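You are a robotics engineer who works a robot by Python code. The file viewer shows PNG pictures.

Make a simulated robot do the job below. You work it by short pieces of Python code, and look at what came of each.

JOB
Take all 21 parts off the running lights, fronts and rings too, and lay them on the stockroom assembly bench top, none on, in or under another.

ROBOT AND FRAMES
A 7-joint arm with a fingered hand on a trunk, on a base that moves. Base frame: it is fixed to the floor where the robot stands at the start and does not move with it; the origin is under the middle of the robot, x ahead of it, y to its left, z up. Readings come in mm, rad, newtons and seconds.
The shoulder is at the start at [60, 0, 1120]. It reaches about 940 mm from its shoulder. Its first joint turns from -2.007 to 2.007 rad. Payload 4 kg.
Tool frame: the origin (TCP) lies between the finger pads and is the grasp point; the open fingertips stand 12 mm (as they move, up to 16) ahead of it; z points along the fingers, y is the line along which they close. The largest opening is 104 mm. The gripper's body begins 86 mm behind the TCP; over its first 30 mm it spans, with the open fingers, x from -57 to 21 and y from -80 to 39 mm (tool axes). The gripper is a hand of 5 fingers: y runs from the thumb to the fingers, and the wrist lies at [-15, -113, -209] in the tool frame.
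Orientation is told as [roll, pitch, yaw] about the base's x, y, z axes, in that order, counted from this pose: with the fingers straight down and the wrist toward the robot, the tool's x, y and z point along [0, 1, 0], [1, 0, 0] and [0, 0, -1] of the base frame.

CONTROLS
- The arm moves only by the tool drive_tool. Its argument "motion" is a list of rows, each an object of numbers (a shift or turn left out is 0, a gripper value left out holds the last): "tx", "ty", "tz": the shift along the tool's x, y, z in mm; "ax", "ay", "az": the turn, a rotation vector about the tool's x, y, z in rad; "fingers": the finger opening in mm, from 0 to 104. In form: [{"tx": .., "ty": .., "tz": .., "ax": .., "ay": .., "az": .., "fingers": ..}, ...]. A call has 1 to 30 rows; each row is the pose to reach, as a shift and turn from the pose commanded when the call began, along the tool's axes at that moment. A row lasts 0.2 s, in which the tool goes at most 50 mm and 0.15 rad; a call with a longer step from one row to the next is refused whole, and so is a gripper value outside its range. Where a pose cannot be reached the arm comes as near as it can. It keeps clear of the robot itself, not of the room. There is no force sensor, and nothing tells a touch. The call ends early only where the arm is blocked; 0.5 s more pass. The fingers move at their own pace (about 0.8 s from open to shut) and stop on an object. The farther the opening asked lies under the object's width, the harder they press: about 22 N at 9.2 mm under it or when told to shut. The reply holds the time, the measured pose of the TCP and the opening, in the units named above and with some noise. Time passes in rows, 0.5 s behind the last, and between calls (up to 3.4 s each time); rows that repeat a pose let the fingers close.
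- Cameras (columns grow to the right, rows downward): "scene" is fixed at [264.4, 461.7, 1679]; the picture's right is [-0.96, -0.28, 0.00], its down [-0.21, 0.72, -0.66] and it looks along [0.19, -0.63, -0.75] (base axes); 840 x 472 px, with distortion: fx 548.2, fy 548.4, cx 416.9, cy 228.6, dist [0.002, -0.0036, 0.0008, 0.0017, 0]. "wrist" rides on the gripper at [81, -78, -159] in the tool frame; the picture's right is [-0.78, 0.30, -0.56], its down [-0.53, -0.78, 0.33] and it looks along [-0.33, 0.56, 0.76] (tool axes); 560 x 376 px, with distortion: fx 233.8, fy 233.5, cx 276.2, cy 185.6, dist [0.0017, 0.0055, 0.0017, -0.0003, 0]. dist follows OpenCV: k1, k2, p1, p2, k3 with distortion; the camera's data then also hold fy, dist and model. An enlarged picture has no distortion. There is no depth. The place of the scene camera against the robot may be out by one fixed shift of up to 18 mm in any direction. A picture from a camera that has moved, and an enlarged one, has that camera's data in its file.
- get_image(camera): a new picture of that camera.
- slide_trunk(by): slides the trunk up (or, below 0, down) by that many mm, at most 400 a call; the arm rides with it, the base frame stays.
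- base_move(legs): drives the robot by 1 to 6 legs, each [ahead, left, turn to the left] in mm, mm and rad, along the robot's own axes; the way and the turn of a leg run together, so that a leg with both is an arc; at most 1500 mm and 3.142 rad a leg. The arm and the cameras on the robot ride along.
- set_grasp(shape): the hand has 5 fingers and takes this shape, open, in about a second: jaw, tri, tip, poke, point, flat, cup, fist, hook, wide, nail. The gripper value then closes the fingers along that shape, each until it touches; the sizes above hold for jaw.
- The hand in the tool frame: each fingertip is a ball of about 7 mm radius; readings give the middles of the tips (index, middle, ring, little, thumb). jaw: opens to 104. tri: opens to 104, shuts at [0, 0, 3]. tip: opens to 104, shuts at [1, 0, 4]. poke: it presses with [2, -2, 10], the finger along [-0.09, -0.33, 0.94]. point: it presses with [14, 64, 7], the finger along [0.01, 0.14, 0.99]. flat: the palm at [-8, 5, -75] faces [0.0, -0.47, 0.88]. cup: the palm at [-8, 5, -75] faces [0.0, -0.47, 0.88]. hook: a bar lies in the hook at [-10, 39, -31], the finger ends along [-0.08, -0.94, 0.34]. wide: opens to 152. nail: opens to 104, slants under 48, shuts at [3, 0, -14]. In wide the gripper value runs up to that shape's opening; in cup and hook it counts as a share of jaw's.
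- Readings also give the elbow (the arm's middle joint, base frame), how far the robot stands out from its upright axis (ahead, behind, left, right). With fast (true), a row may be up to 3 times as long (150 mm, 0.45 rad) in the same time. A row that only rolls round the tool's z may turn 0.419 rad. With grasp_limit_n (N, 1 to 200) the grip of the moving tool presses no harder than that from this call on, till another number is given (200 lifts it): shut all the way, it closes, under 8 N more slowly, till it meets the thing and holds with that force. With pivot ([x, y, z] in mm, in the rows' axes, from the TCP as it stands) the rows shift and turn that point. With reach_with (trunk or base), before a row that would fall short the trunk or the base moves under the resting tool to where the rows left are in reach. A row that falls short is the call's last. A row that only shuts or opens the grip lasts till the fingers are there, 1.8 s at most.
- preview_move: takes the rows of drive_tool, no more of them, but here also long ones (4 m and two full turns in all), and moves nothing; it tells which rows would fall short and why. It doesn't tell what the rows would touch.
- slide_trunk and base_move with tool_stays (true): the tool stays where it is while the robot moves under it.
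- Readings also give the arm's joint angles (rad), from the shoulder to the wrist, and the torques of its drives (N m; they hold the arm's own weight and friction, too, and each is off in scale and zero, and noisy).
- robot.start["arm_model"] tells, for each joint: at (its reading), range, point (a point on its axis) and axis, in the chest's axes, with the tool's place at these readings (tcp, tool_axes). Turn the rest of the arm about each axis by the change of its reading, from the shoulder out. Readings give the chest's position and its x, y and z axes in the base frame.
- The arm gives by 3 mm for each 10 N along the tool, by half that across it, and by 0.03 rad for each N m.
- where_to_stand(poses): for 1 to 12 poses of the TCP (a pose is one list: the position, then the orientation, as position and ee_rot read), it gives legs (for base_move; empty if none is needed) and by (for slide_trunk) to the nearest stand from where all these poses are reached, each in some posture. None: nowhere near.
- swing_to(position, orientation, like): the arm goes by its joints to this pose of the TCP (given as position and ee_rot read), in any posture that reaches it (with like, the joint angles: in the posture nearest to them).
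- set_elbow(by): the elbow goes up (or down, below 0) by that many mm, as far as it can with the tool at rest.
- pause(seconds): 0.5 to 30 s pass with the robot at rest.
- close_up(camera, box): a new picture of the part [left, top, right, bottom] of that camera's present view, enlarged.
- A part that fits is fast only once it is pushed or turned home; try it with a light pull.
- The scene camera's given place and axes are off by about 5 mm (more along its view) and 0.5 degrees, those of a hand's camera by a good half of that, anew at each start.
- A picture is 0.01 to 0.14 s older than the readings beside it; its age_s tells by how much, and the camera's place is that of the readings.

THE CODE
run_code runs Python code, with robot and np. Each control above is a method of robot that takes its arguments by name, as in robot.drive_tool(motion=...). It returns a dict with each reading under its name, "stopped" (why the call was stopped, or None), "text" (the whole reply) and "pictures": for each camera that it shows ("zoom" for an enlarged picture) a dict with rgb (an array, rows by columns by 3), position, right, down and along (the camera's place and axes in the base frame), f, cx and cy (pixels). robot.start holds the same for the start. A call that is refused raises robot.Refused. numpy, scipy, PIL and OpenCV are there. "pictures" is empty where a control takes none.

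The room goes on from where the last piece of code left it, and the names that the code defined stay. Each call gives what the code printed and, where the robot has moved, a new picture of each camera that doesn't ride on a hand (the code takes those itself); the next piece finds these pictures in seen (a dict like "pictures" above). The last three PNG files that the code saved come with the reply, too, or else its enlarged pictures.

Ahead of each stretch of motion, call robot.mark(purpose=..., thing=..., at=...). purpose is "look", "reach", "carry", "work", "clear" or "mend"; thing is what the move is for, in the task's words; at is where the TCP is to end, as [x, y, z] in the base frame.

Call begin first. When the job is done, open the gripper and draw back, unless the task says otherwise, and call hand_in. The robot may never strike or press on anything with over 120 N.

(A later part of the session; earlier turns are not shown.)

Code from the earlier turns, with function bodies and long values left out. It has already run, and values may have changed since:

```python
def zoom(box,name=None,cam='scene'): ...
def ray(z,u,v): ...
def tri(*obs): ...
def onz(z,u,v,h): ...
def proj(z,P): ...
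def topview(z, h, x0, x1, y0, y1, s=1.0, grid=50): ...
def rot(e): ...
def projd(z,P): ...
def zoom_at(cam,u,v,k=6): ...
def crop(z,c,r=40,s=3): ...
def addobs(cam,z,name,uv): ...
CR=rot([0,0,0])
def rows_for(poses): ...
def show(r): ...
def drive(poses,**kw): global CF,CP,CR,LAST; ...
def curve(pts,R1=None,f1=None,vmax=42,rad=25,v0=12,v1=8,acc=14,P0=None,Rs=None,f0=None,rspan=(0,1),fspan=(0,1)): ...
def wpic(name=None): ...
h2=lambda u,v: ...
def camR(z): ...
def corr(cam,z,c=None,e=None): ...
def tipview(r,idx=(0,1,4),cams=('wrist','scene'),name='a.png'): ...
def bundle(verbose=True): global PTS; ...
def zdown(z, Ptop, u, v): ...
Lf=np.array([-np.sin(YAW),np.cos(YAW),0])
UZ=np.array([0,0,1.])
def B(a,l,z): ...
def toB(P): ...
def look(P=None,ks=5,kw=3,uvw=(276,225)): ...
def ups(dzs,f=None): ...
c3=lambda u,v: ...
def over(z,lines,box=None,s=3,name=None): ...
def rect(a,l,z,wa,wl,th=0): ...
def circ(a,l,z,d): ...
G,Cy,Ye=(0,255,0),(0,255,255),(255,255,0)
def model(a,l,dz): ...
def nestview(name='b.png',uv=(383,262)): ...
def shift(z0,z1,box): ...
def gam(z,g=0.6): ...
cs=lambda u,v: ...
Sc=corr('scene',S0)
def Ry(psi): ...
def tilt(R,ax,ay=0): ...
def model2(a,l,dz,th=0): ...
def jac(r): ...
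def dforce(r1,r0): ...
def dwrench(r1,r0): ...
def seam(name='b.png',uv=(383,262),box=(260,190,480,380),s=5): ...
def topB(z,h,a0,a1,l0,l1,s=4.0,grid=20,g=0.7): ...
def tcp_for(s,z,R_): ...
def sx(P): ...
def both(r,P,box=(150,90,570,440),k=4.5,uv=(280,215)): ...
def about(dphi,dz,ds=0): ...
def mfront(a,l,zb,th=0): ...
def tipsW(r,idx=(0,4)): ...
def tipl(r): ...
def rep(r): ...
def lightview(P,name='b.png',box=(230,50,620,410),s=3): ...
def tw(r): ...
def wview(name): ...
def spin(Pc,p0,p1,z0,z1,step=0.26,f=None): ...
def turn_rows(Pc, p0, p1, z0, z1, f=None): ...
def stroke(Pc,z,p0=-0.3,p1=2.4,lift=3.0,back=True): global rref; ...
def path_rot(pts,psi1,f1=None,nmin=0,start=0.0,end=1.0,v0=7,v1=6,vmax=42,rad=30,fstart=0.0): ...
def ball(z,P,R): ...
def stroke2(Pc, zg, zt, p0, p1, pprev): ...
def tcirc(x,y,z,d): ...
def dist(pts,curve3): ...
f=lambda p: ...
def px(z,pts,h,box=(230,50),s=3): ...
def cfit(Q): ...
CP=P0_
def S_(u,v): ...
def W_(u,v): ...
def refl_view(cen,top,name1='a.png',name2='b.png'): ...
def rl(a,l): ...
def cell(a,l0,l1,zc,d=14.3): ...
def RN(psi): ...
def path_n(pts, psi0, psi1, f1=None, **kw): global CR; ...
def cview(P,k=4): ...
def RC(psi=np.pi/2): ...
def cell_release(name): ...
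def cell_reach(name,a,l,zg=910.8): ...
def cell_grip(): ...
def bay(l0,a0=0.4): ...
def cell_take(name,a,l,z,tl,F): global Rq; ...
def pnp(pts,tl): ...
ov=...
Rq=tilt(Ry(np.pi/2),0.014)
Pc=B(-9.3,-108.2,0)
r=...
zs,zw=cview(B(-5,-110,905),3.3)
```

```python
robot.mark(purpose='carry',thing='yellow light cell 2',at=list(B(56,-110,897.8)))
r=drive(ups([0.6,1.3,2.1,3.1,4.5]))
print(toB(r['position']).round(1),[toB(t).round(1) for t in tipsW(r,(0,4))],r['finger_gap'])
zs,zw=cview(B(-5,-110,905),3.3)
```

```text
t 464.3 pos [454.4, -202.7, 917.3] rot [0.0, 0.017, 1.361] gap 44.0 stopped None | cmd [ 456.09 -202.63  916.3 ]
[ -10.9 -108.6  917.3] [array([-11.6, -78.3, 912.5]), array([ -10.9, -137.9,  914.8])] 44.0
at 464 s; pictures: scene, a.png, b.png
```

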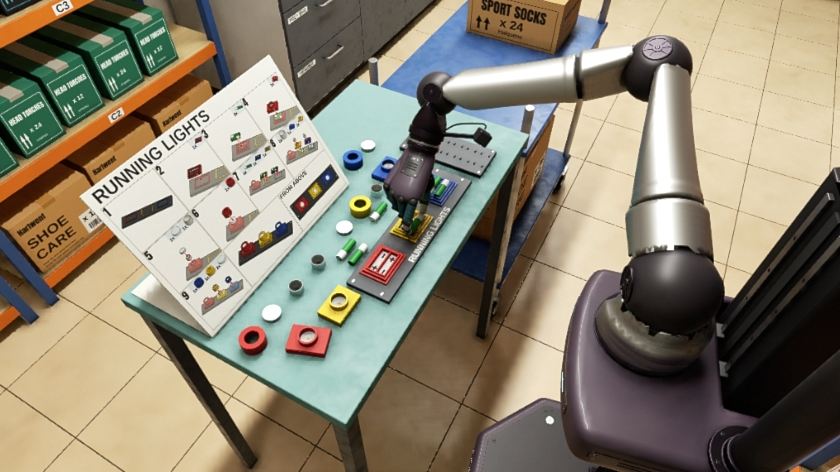

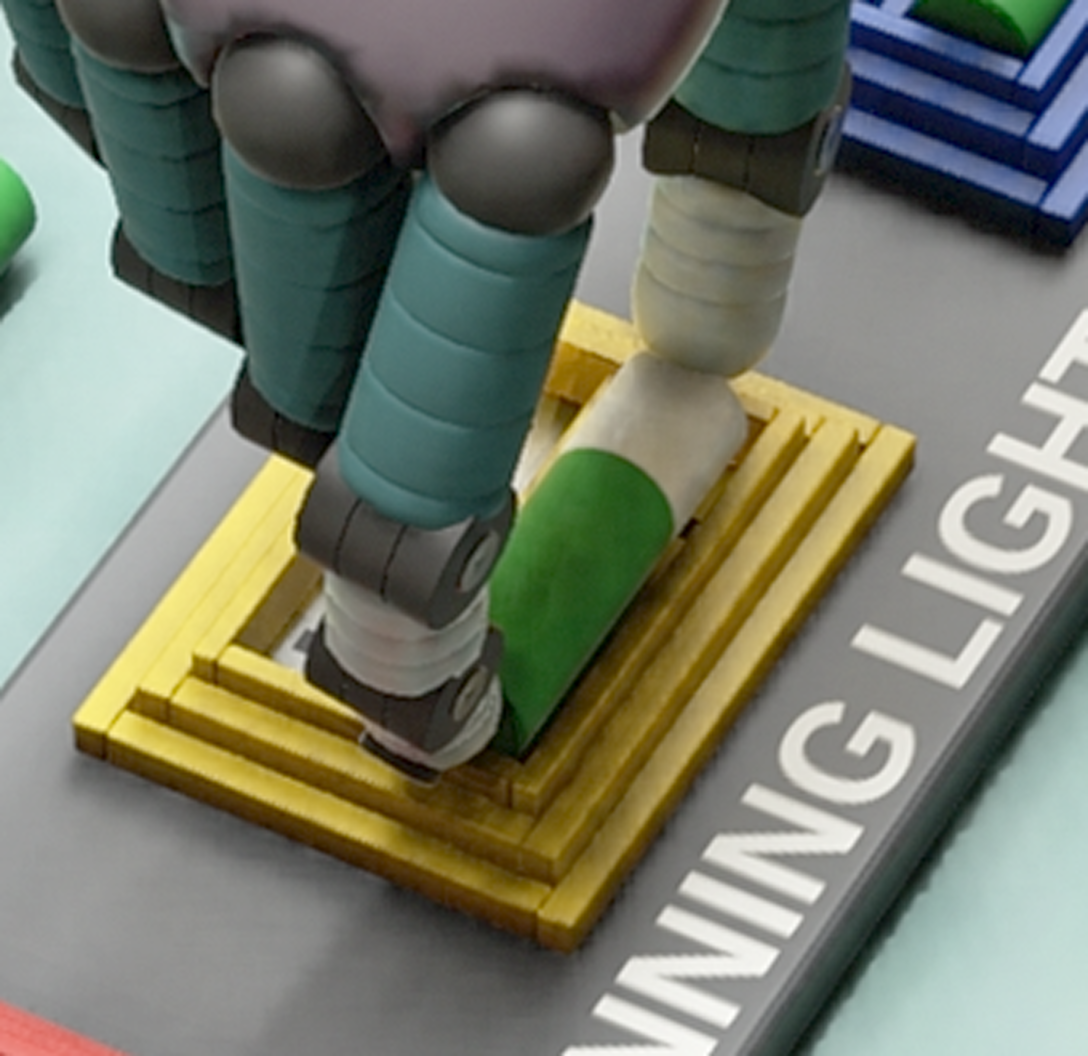

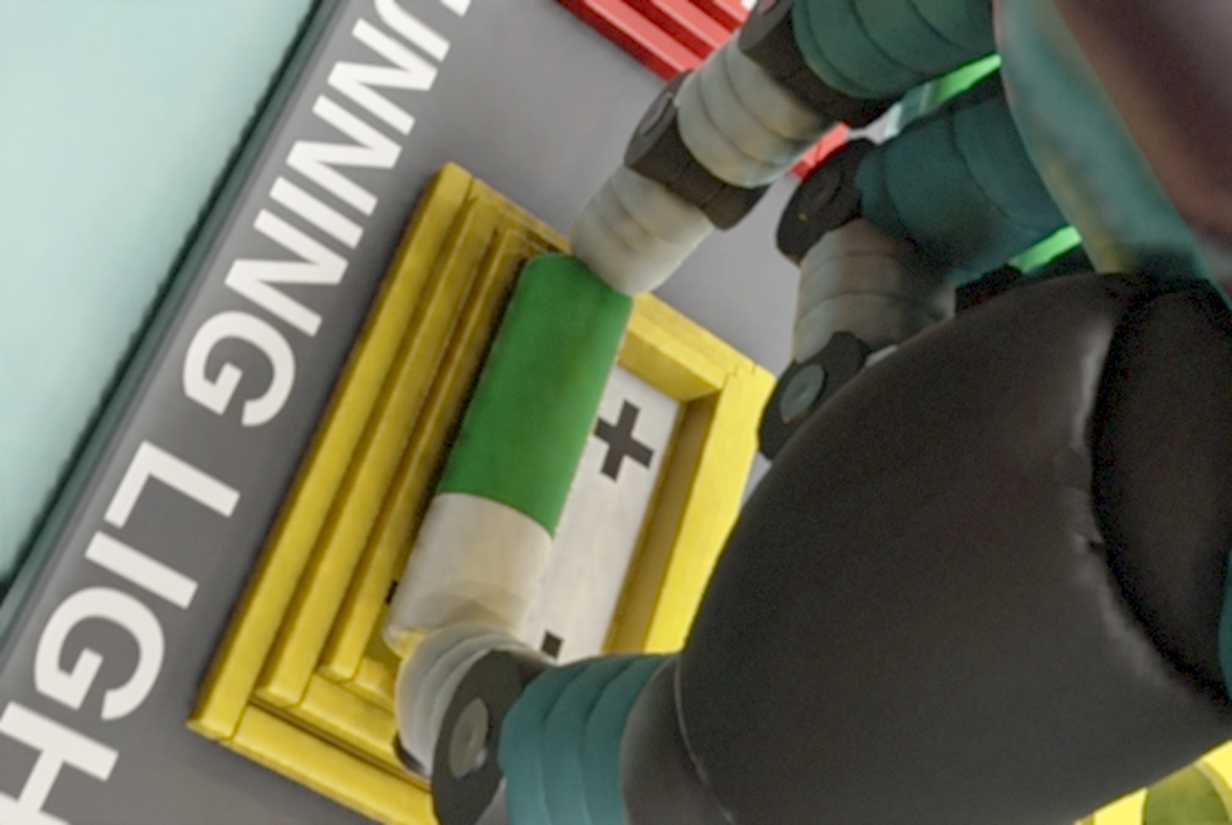

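```python
Pc_=np.array([CP[0],CP[1],0]);Pt=B(56,-110,0)
r=drive(curve([Pc_+UZ*928.5,Pt+UZ*926,Pt+UZ*898.0],rad=14,v0=5,v1=3,vmax=22))
print(toB(r['position']).round(1),[toB(t).round(1) for t in tipsW(r,(0,4))],r['finger_gap'])
zs,zw=cview(B(62,-110,895),3.3)
```

```text
t 465.9 pos [519.5, -218.2, 898.3] rot [0.0, 0.017, 1.361] gap 44.0 stopped None | cmd [ 519.61 -217.91  898.  ]
[  56.  -110.3  898.3] [array([ 55.3, -80. , 893.5]), array([  55.3, -139.3,  894.9])] 44.0
at 466 s; pictures: scene, a.png, b.png
```

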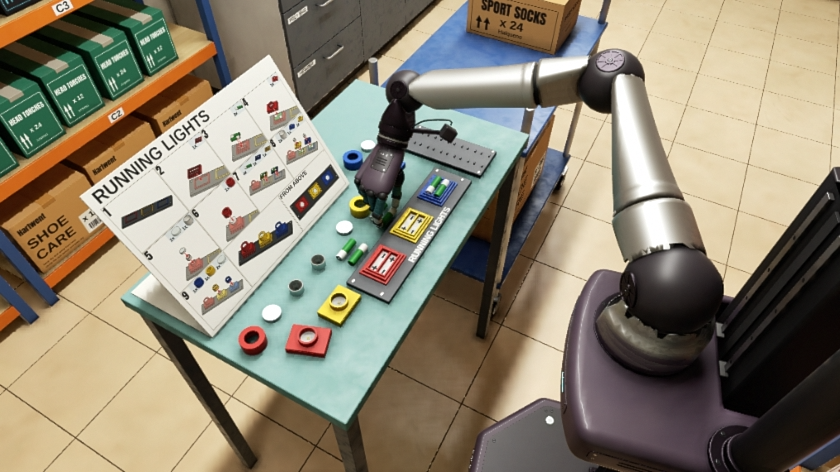

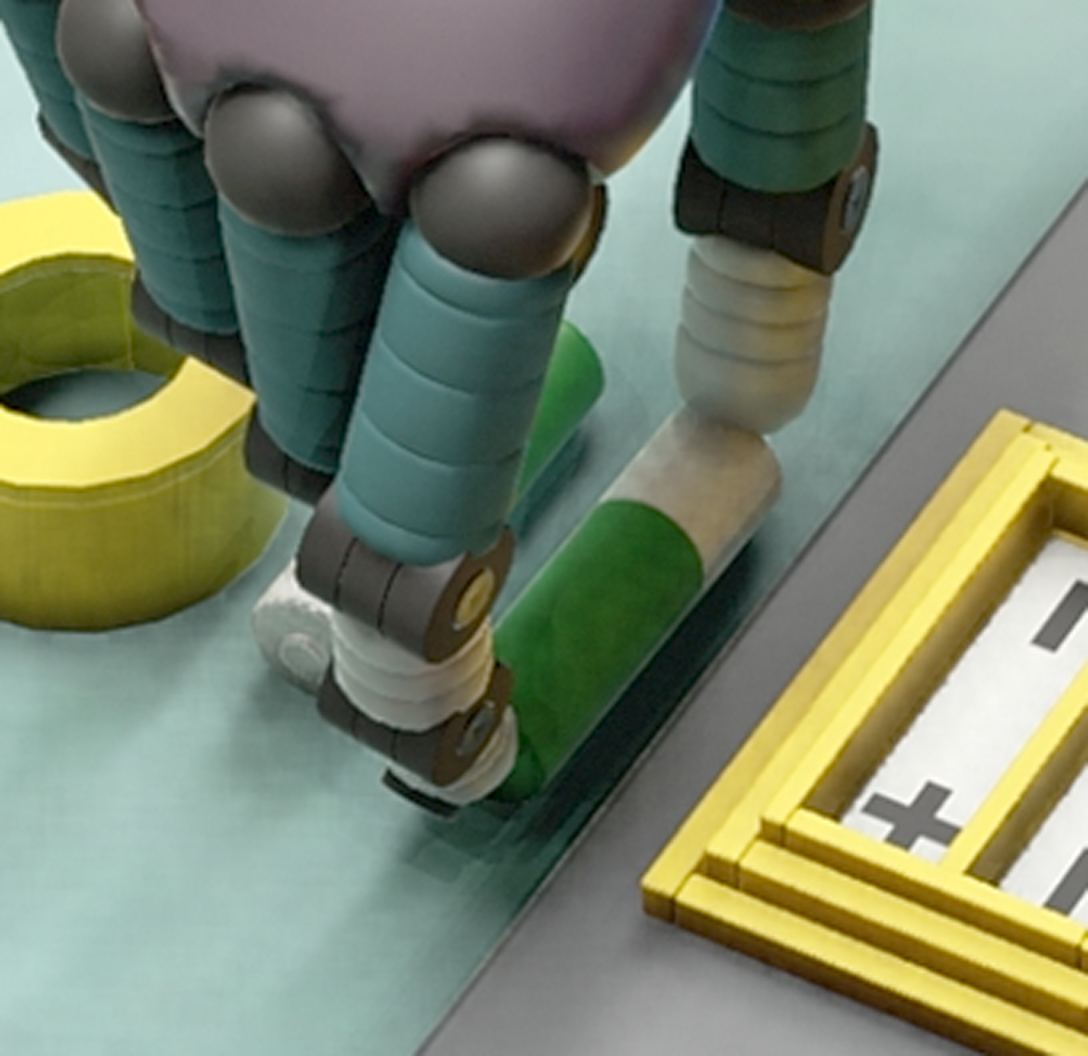

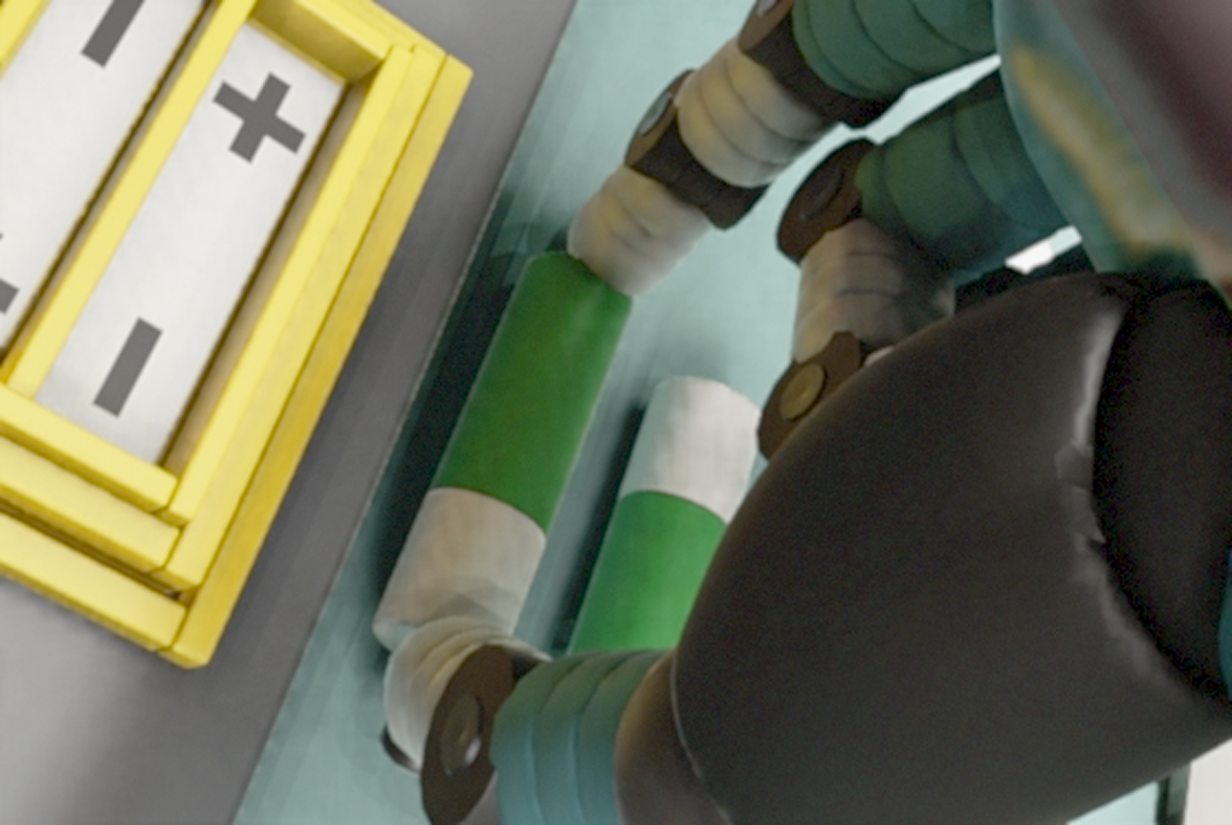

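```python
cell_release('yellow light cell 2')
def cell_take(name,a,l,z,tl,F):
    global Rq
    Rq=tilt(Ry(np.pi/2),tl);Pc=B(a,l,0)
    robot.mark(purpose='reach',thing=name,at=list(Pc+UZ*z))
    rows=curve([np.array([CP[0],CP[1],932.]),Pc+UZ*933,Pc+UZ*z],Rq,None,rad=18,v0=8,v1=3,rspan=(0.1,0.8))
    r=drive(rows+[(Pc+UZ*z,Rq,0)]*4,grasp_limit_n=F)
    print(toB(r['position']).round(1),[toB(t).round(1) for t in tipsW(r,(0,4))],r['finger_gap']);return Pc,r
Pc,r=cell_take('blue light cell 1',9.7,-219.0,911.0,-0.023,4)
zs,zw=cview(B(5,-220,905),3.3)
```

```text
t 467.4 pos [519.1, -218.4, 897.5] rot [0.0, 0.017, 1.361] gap 56.8 stopped None | cmd [ 519.61 -217.91  897.2 ]
t 471.1 pos [451.9, -315.8, 911.4] rot [-0.002, -0.023, 1.362] gap 43.9 stopped None | cmd [ 451.74 -314.96  911.  ]
[  10.  -219.8  911.4] [array([   9.9, -192.3,  908.7]), array([  10.8, -253. ,  908. ])] 43.9
at 472 s; pictures: scene, a.png, b.png
```

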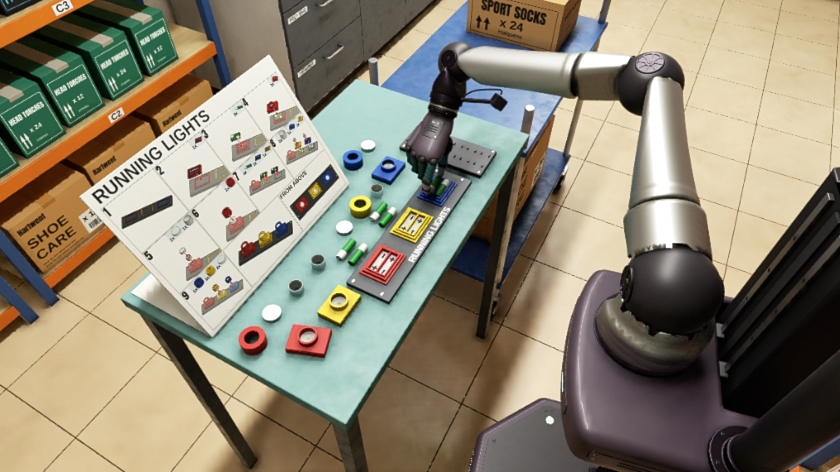

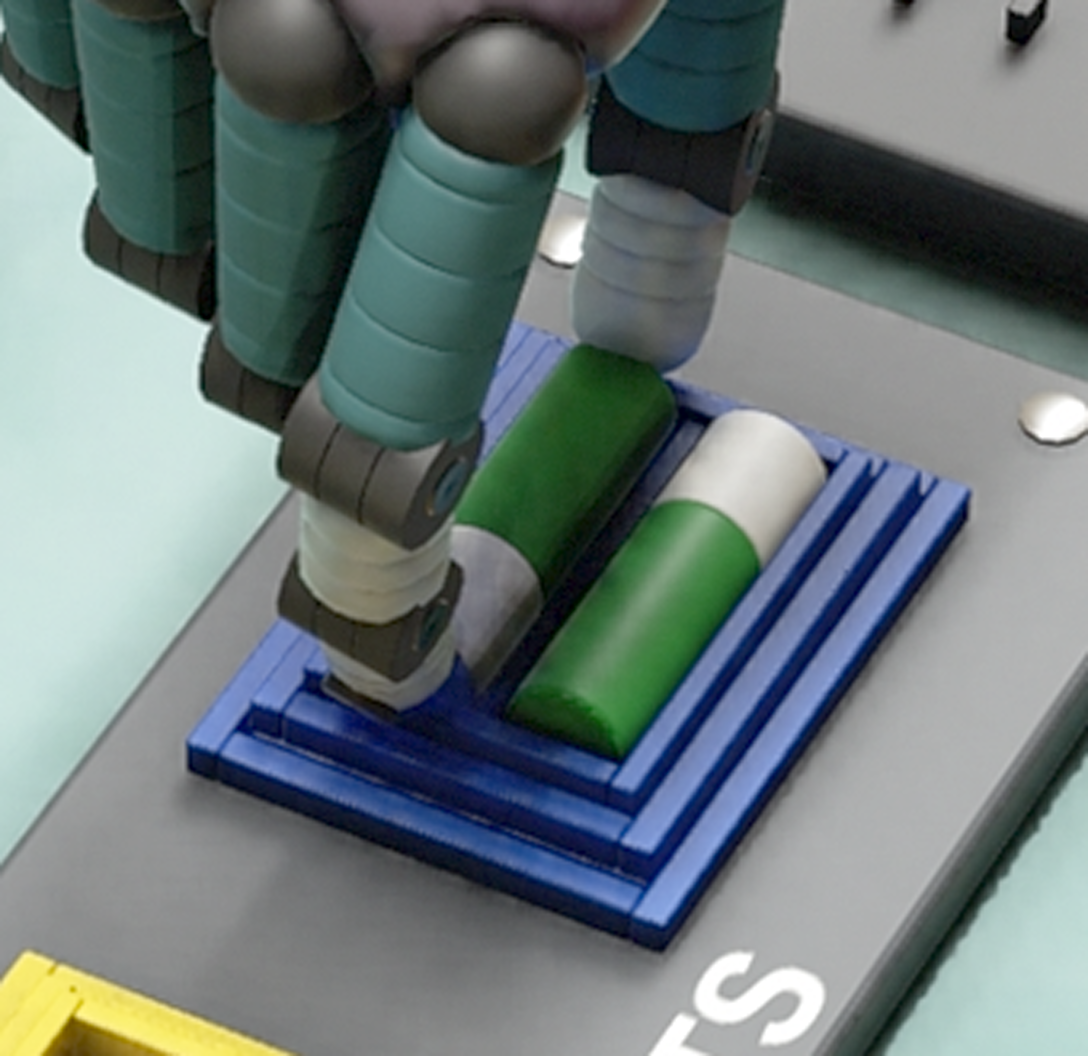

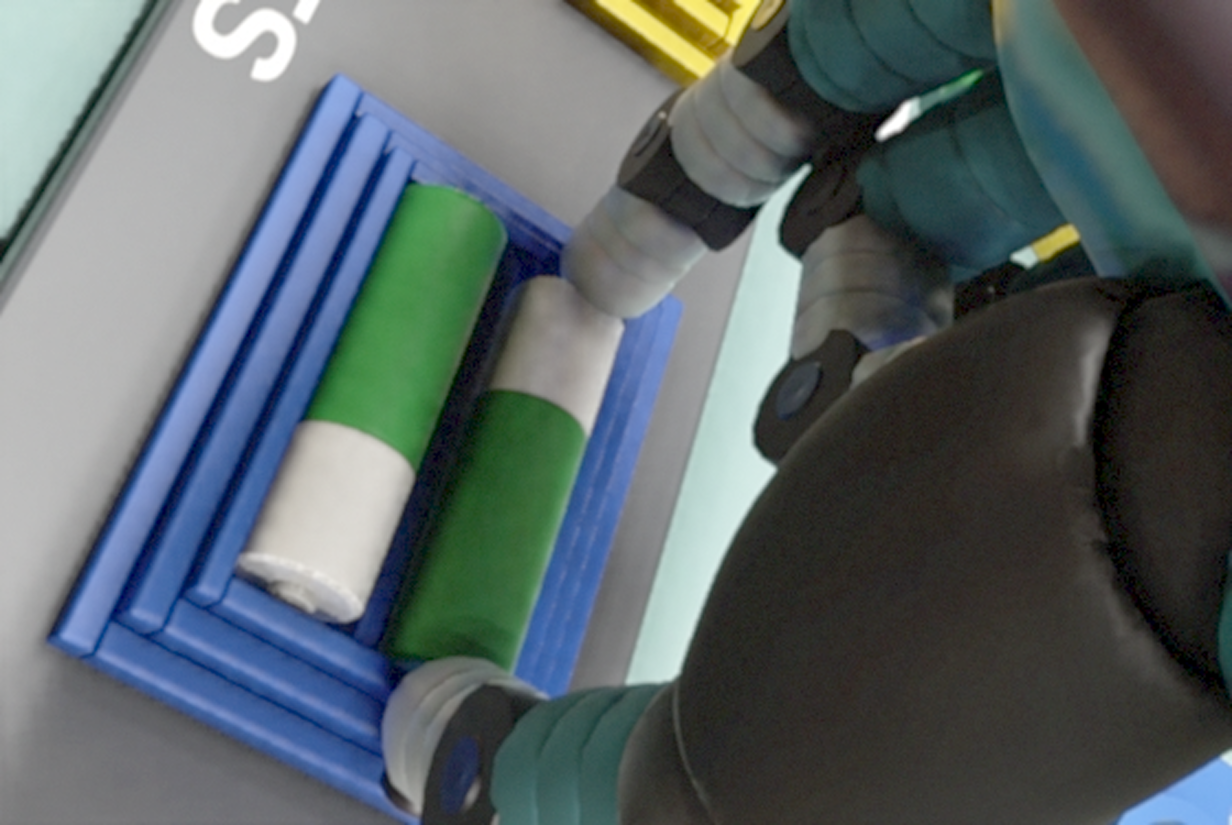

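```python
robot.mark(purpose='carry',thing='blue light cell 1',at=list(B(79,-220,897.8)))
r=drive(ups([0.7,1.4,2.3]))
r=drive([(CP+Lf*0.6+UZ*0.5,CR,None),(CP+Lf*1.2+UZ*1.2,CR,None),(CP+Lf*1.2+UZ*2.2,CR,None)],grasp_limit_n=2.7)
print(toB(r['position']).round(1),[toB(t).round(1) for t in tipsW(r,(0,4))],r['finger_gap'])
zs,zw=cview(B(5,-220,905),3.3)
```

```text
t 472.6 pos [452.1, -314.7, 914.3] rot [0.0, -0.023, 1.362] gap 43.4 stopped None | cmd [ 451.74 -314.96  913.3 ]
t 473.7 pos [451.9, -314.5, 914.3] rot [-0.001, -0.023, 1.364] gap 42.0 stopped None | cmd [ 451.99 -313.79  915.5 ]
[   9.8 -218.5  914.3] [array([   9.6, -192.5,  910.5]), array([   8.7, -252.2,  910.5])] 42.0
at 474 s; pictures: scene, a.png, b.png
```

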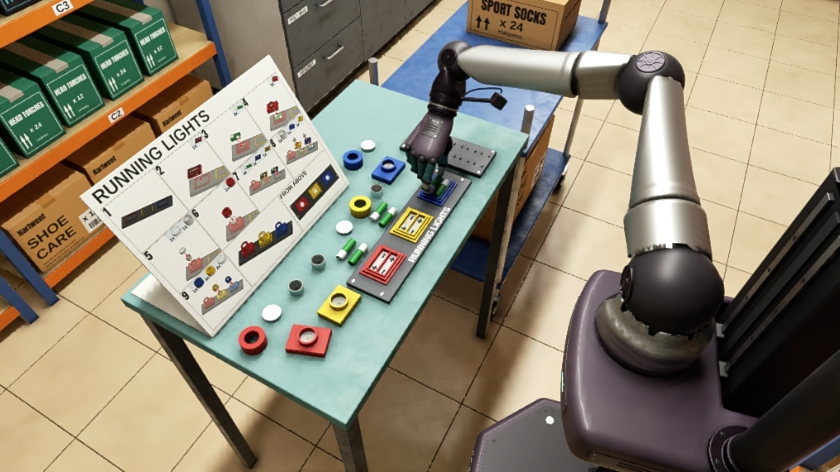

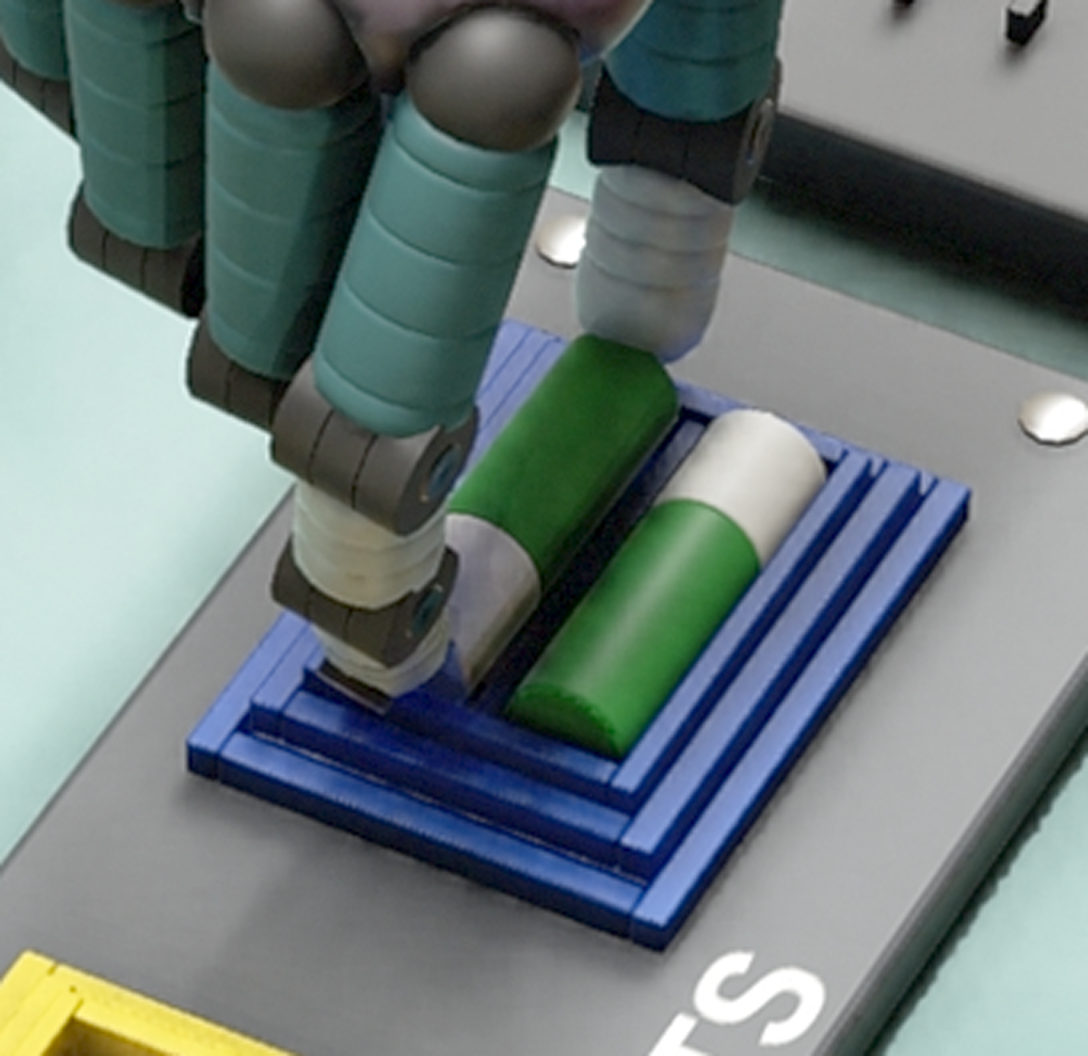

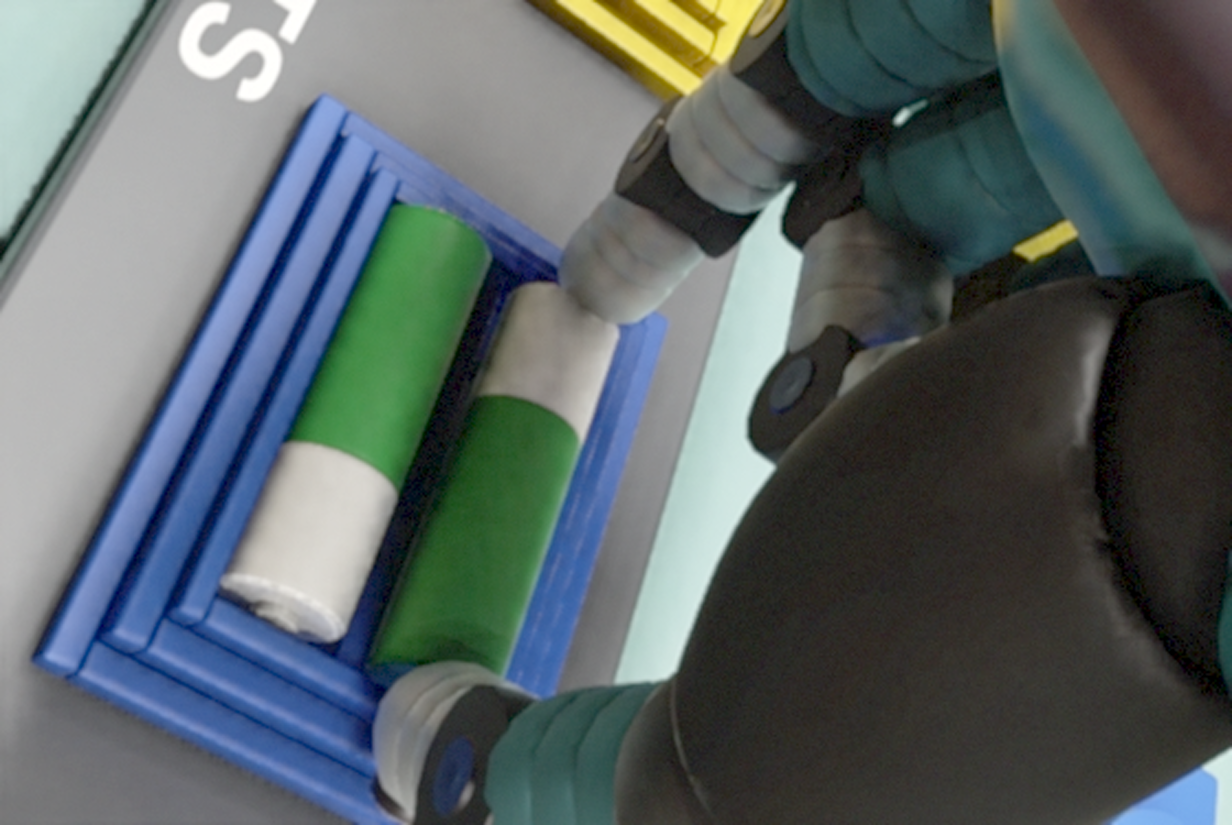

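```python
Pc_=np.array([CP[0],CP[1],0]);Pt=B(79,-220,0)
r=drive(curve([Pc_+UZ*928,Pt+UZ*925,Pt+UZ*897.8],rad=14,v0=5,v1=3,vmax=22),grasp_limit_n=3)
print(toB(r['position']).round(1),[toB(t).round(1) for t in tipsW(r,(0,4))],r['finger_gap'])
zs,zw=cview(B(70,-220,895),3.3)
zs=corr('scene',zoom_at('scene',*projd(Sc,B(0,-220,902)),6))
ov=[(rect(0.4,-219.8,903.3,39.5,57.3),G),(rect(0.4,-219.8,896.3,57,75),G)]+cell(-9.3,-219.8+24.9,-219.8-24.2,902)
over(gam(zs),ov,(270,110,570,370),3.8,'c.png')
```

```text
t 475.6 pos [519.5, -330.5, 899.3] rot [0.0, -0.023, 1.362] gap 41.9 stopped None | cmd [ 519.33 -330.29  897.8 ]
[  79.2 -220.2  899.3] [array([  79.1, -194.2,  895.5]), array([  78.1, -253.9,  895.5])] 41.9
at 476 s; pictures: scene, a.png, b.png, c.png
```

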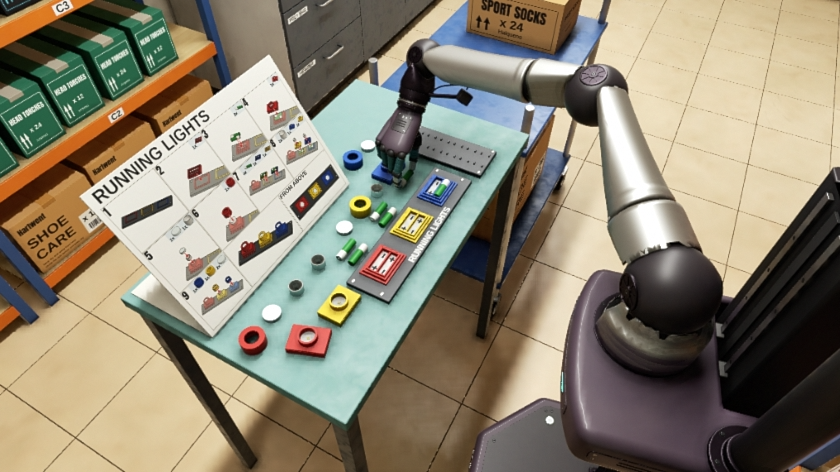

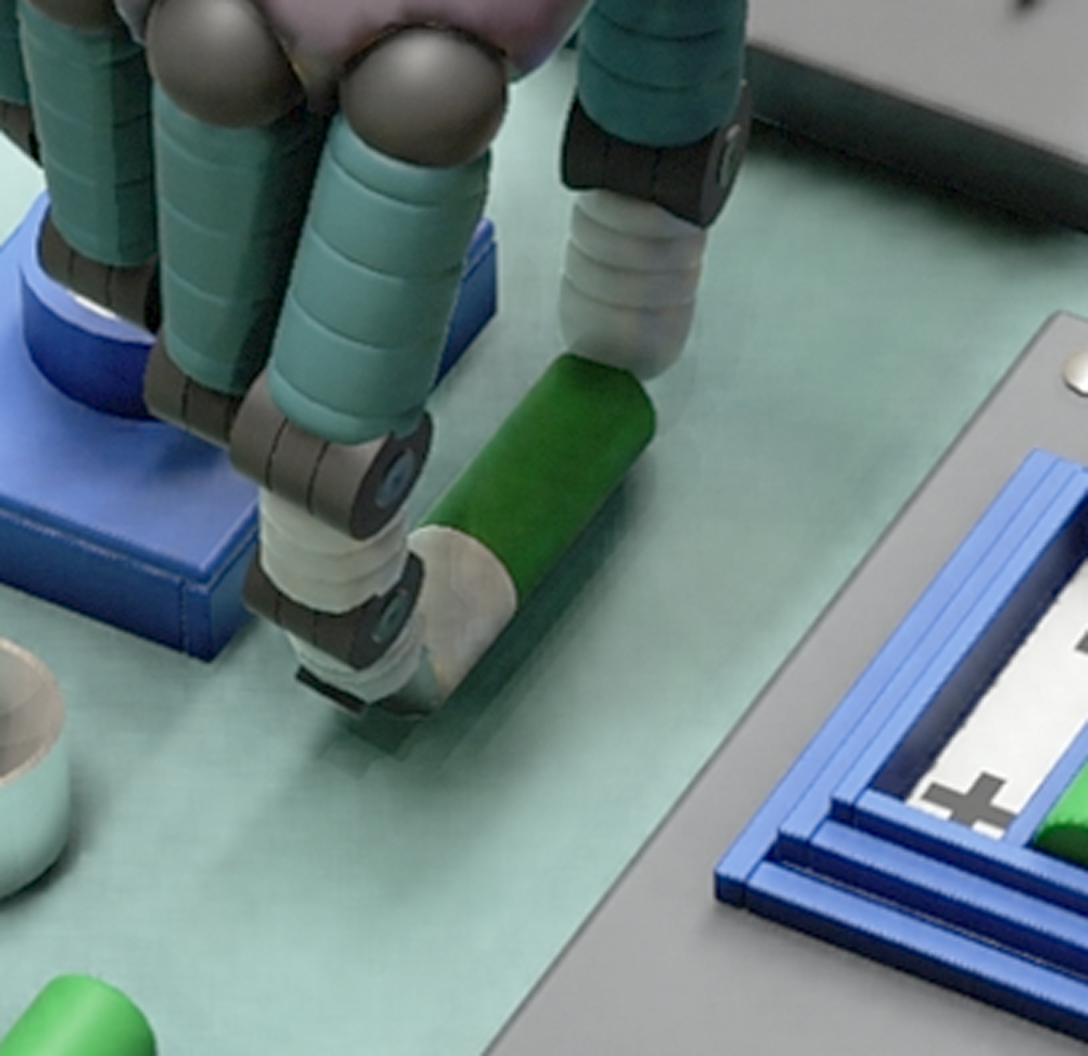

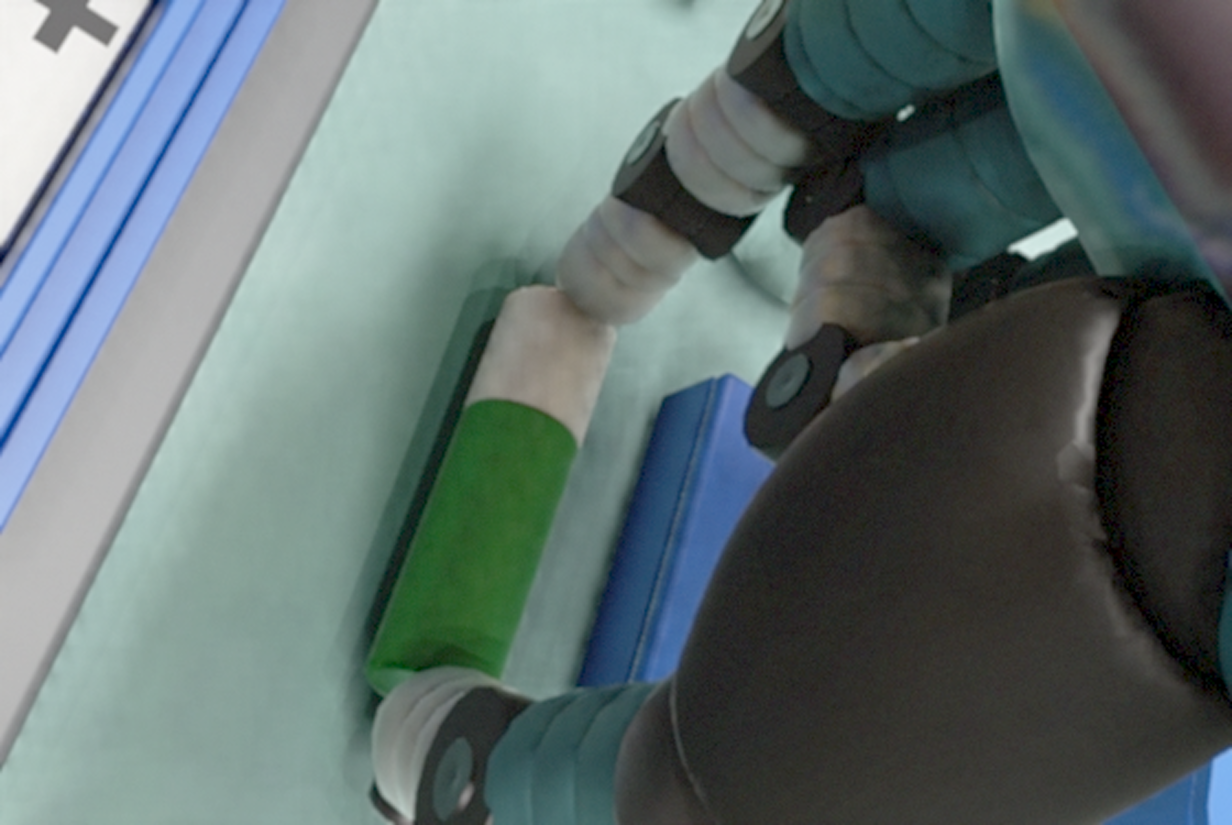

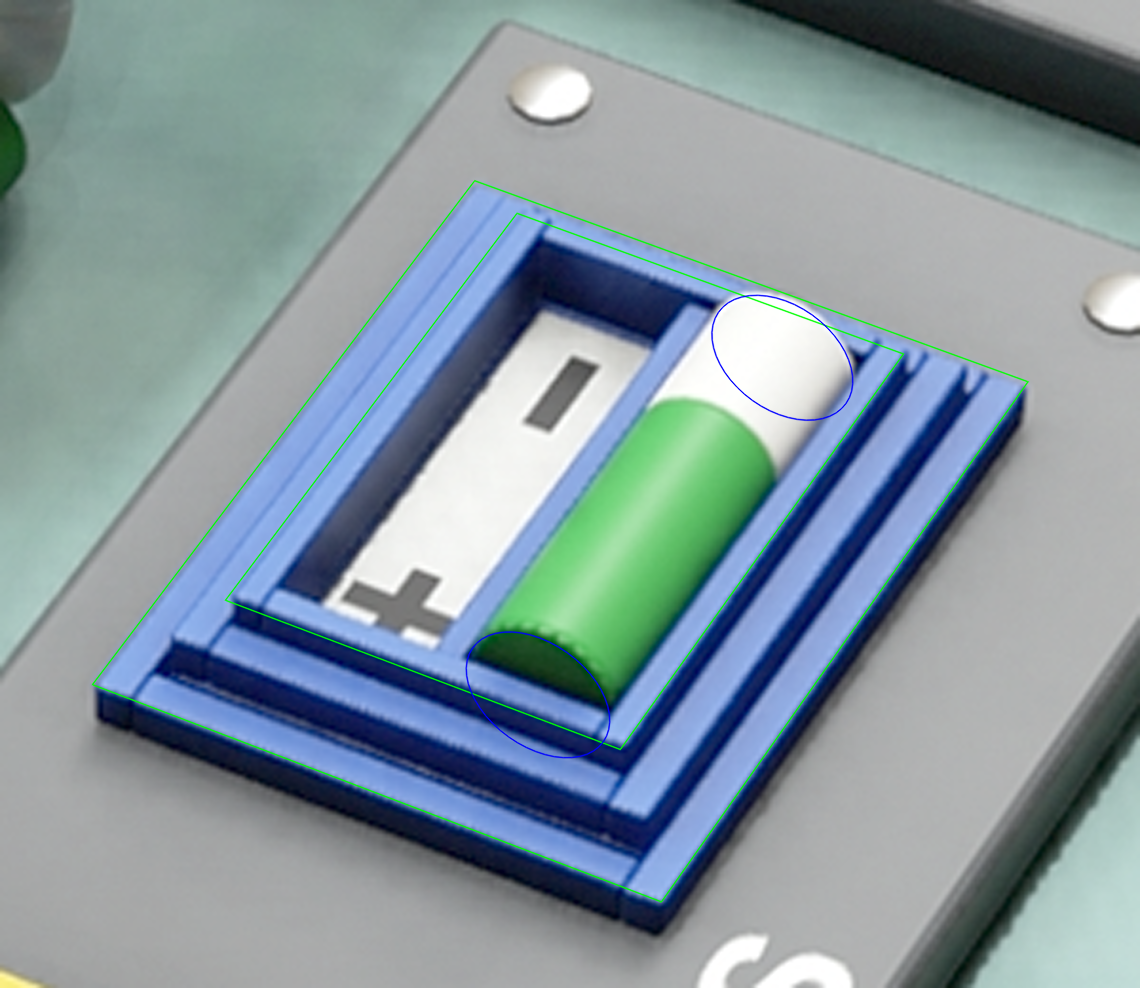

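```python
cell_release('blue light cell 1')
Pc,r=cell_take('blue light cell 2',-9.0,-217.9,911.8,0.014,4.5)
zs,zw=cview(B(-5,-220,905),3.3)
```

```text
t 477.1 pos [519.4, -332.4, 898.8] rot [-0.001, -0.023, 1.364] gap 58.8 stopped None | cmd [ 519.33 -330.29  897.  ]
t 480.4 pos [432.8, -309.4, 913.3] rot [0.003, 0.01, 1.363] gap 40.7 stopped None | cmd [ 433.67 -310.01  911.8 ]
[ -10.  -217.5  913.3] [array([  -9.6, -190. ,  909.1]), array([  -9.8, -247.7,  910.3])] 40.7
at 480 s; pictures: scene, a.png, b.png
```

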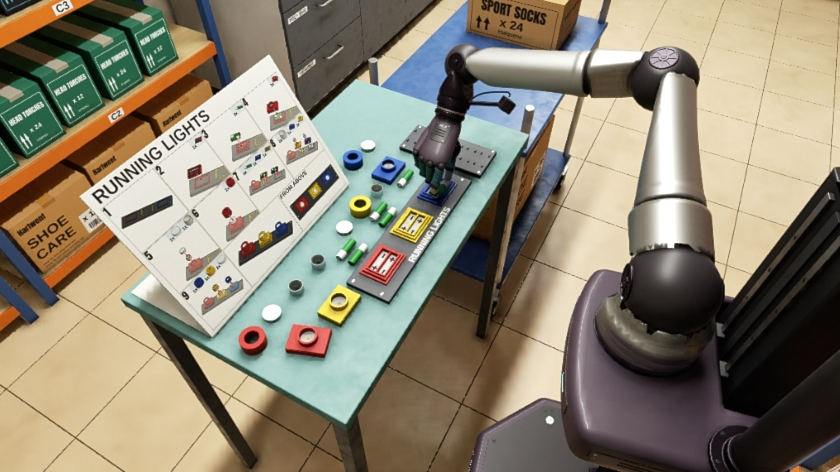

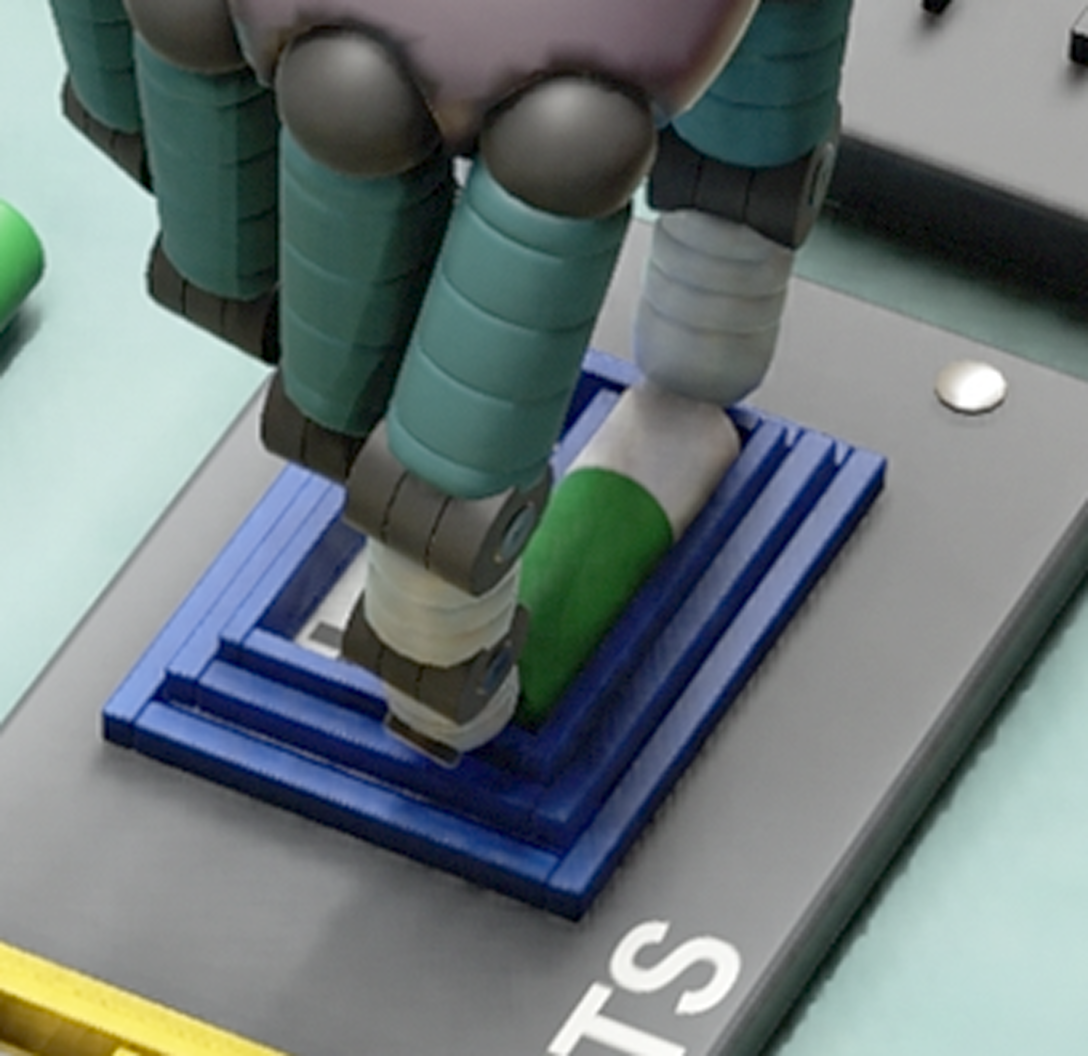

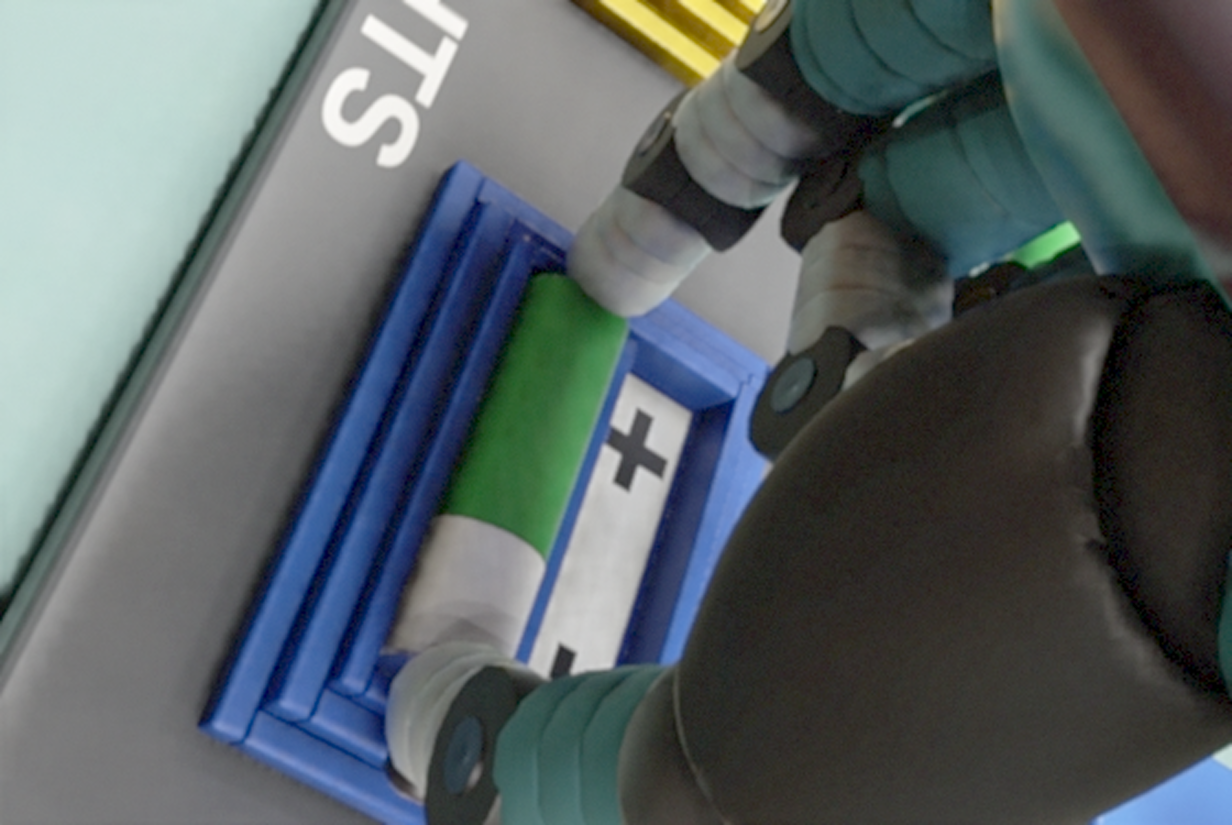

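```python
robot.mark(purpose='carry',thing='blue light cell 2',at=list(B(56,-220,898)))
r=drive(ups([0.6,1.3,2.1,3.1,4.5]))
print(toB(r['position']).round(1),[toB(t).round(1) for t in tipsW(r,(0,4))],r['finger_gap'])
zs,zw=cview(B(-5,-220,905),3.3)
```

```text
t 481.9 pos [431.9, -310.0, 917.2] rot [0.003, 0.01, 1.363] gap 40.8 stopped None | cmd [ 433.67 -310.01  916.3 ]
[ -10.7 -218.3  917.2] [array([ -10.4, -190.8,  913. ]), array([ -10.5, -248.5,  914.2])] 40.8
at 482 s; pictures: scene, a.png, b.png
```

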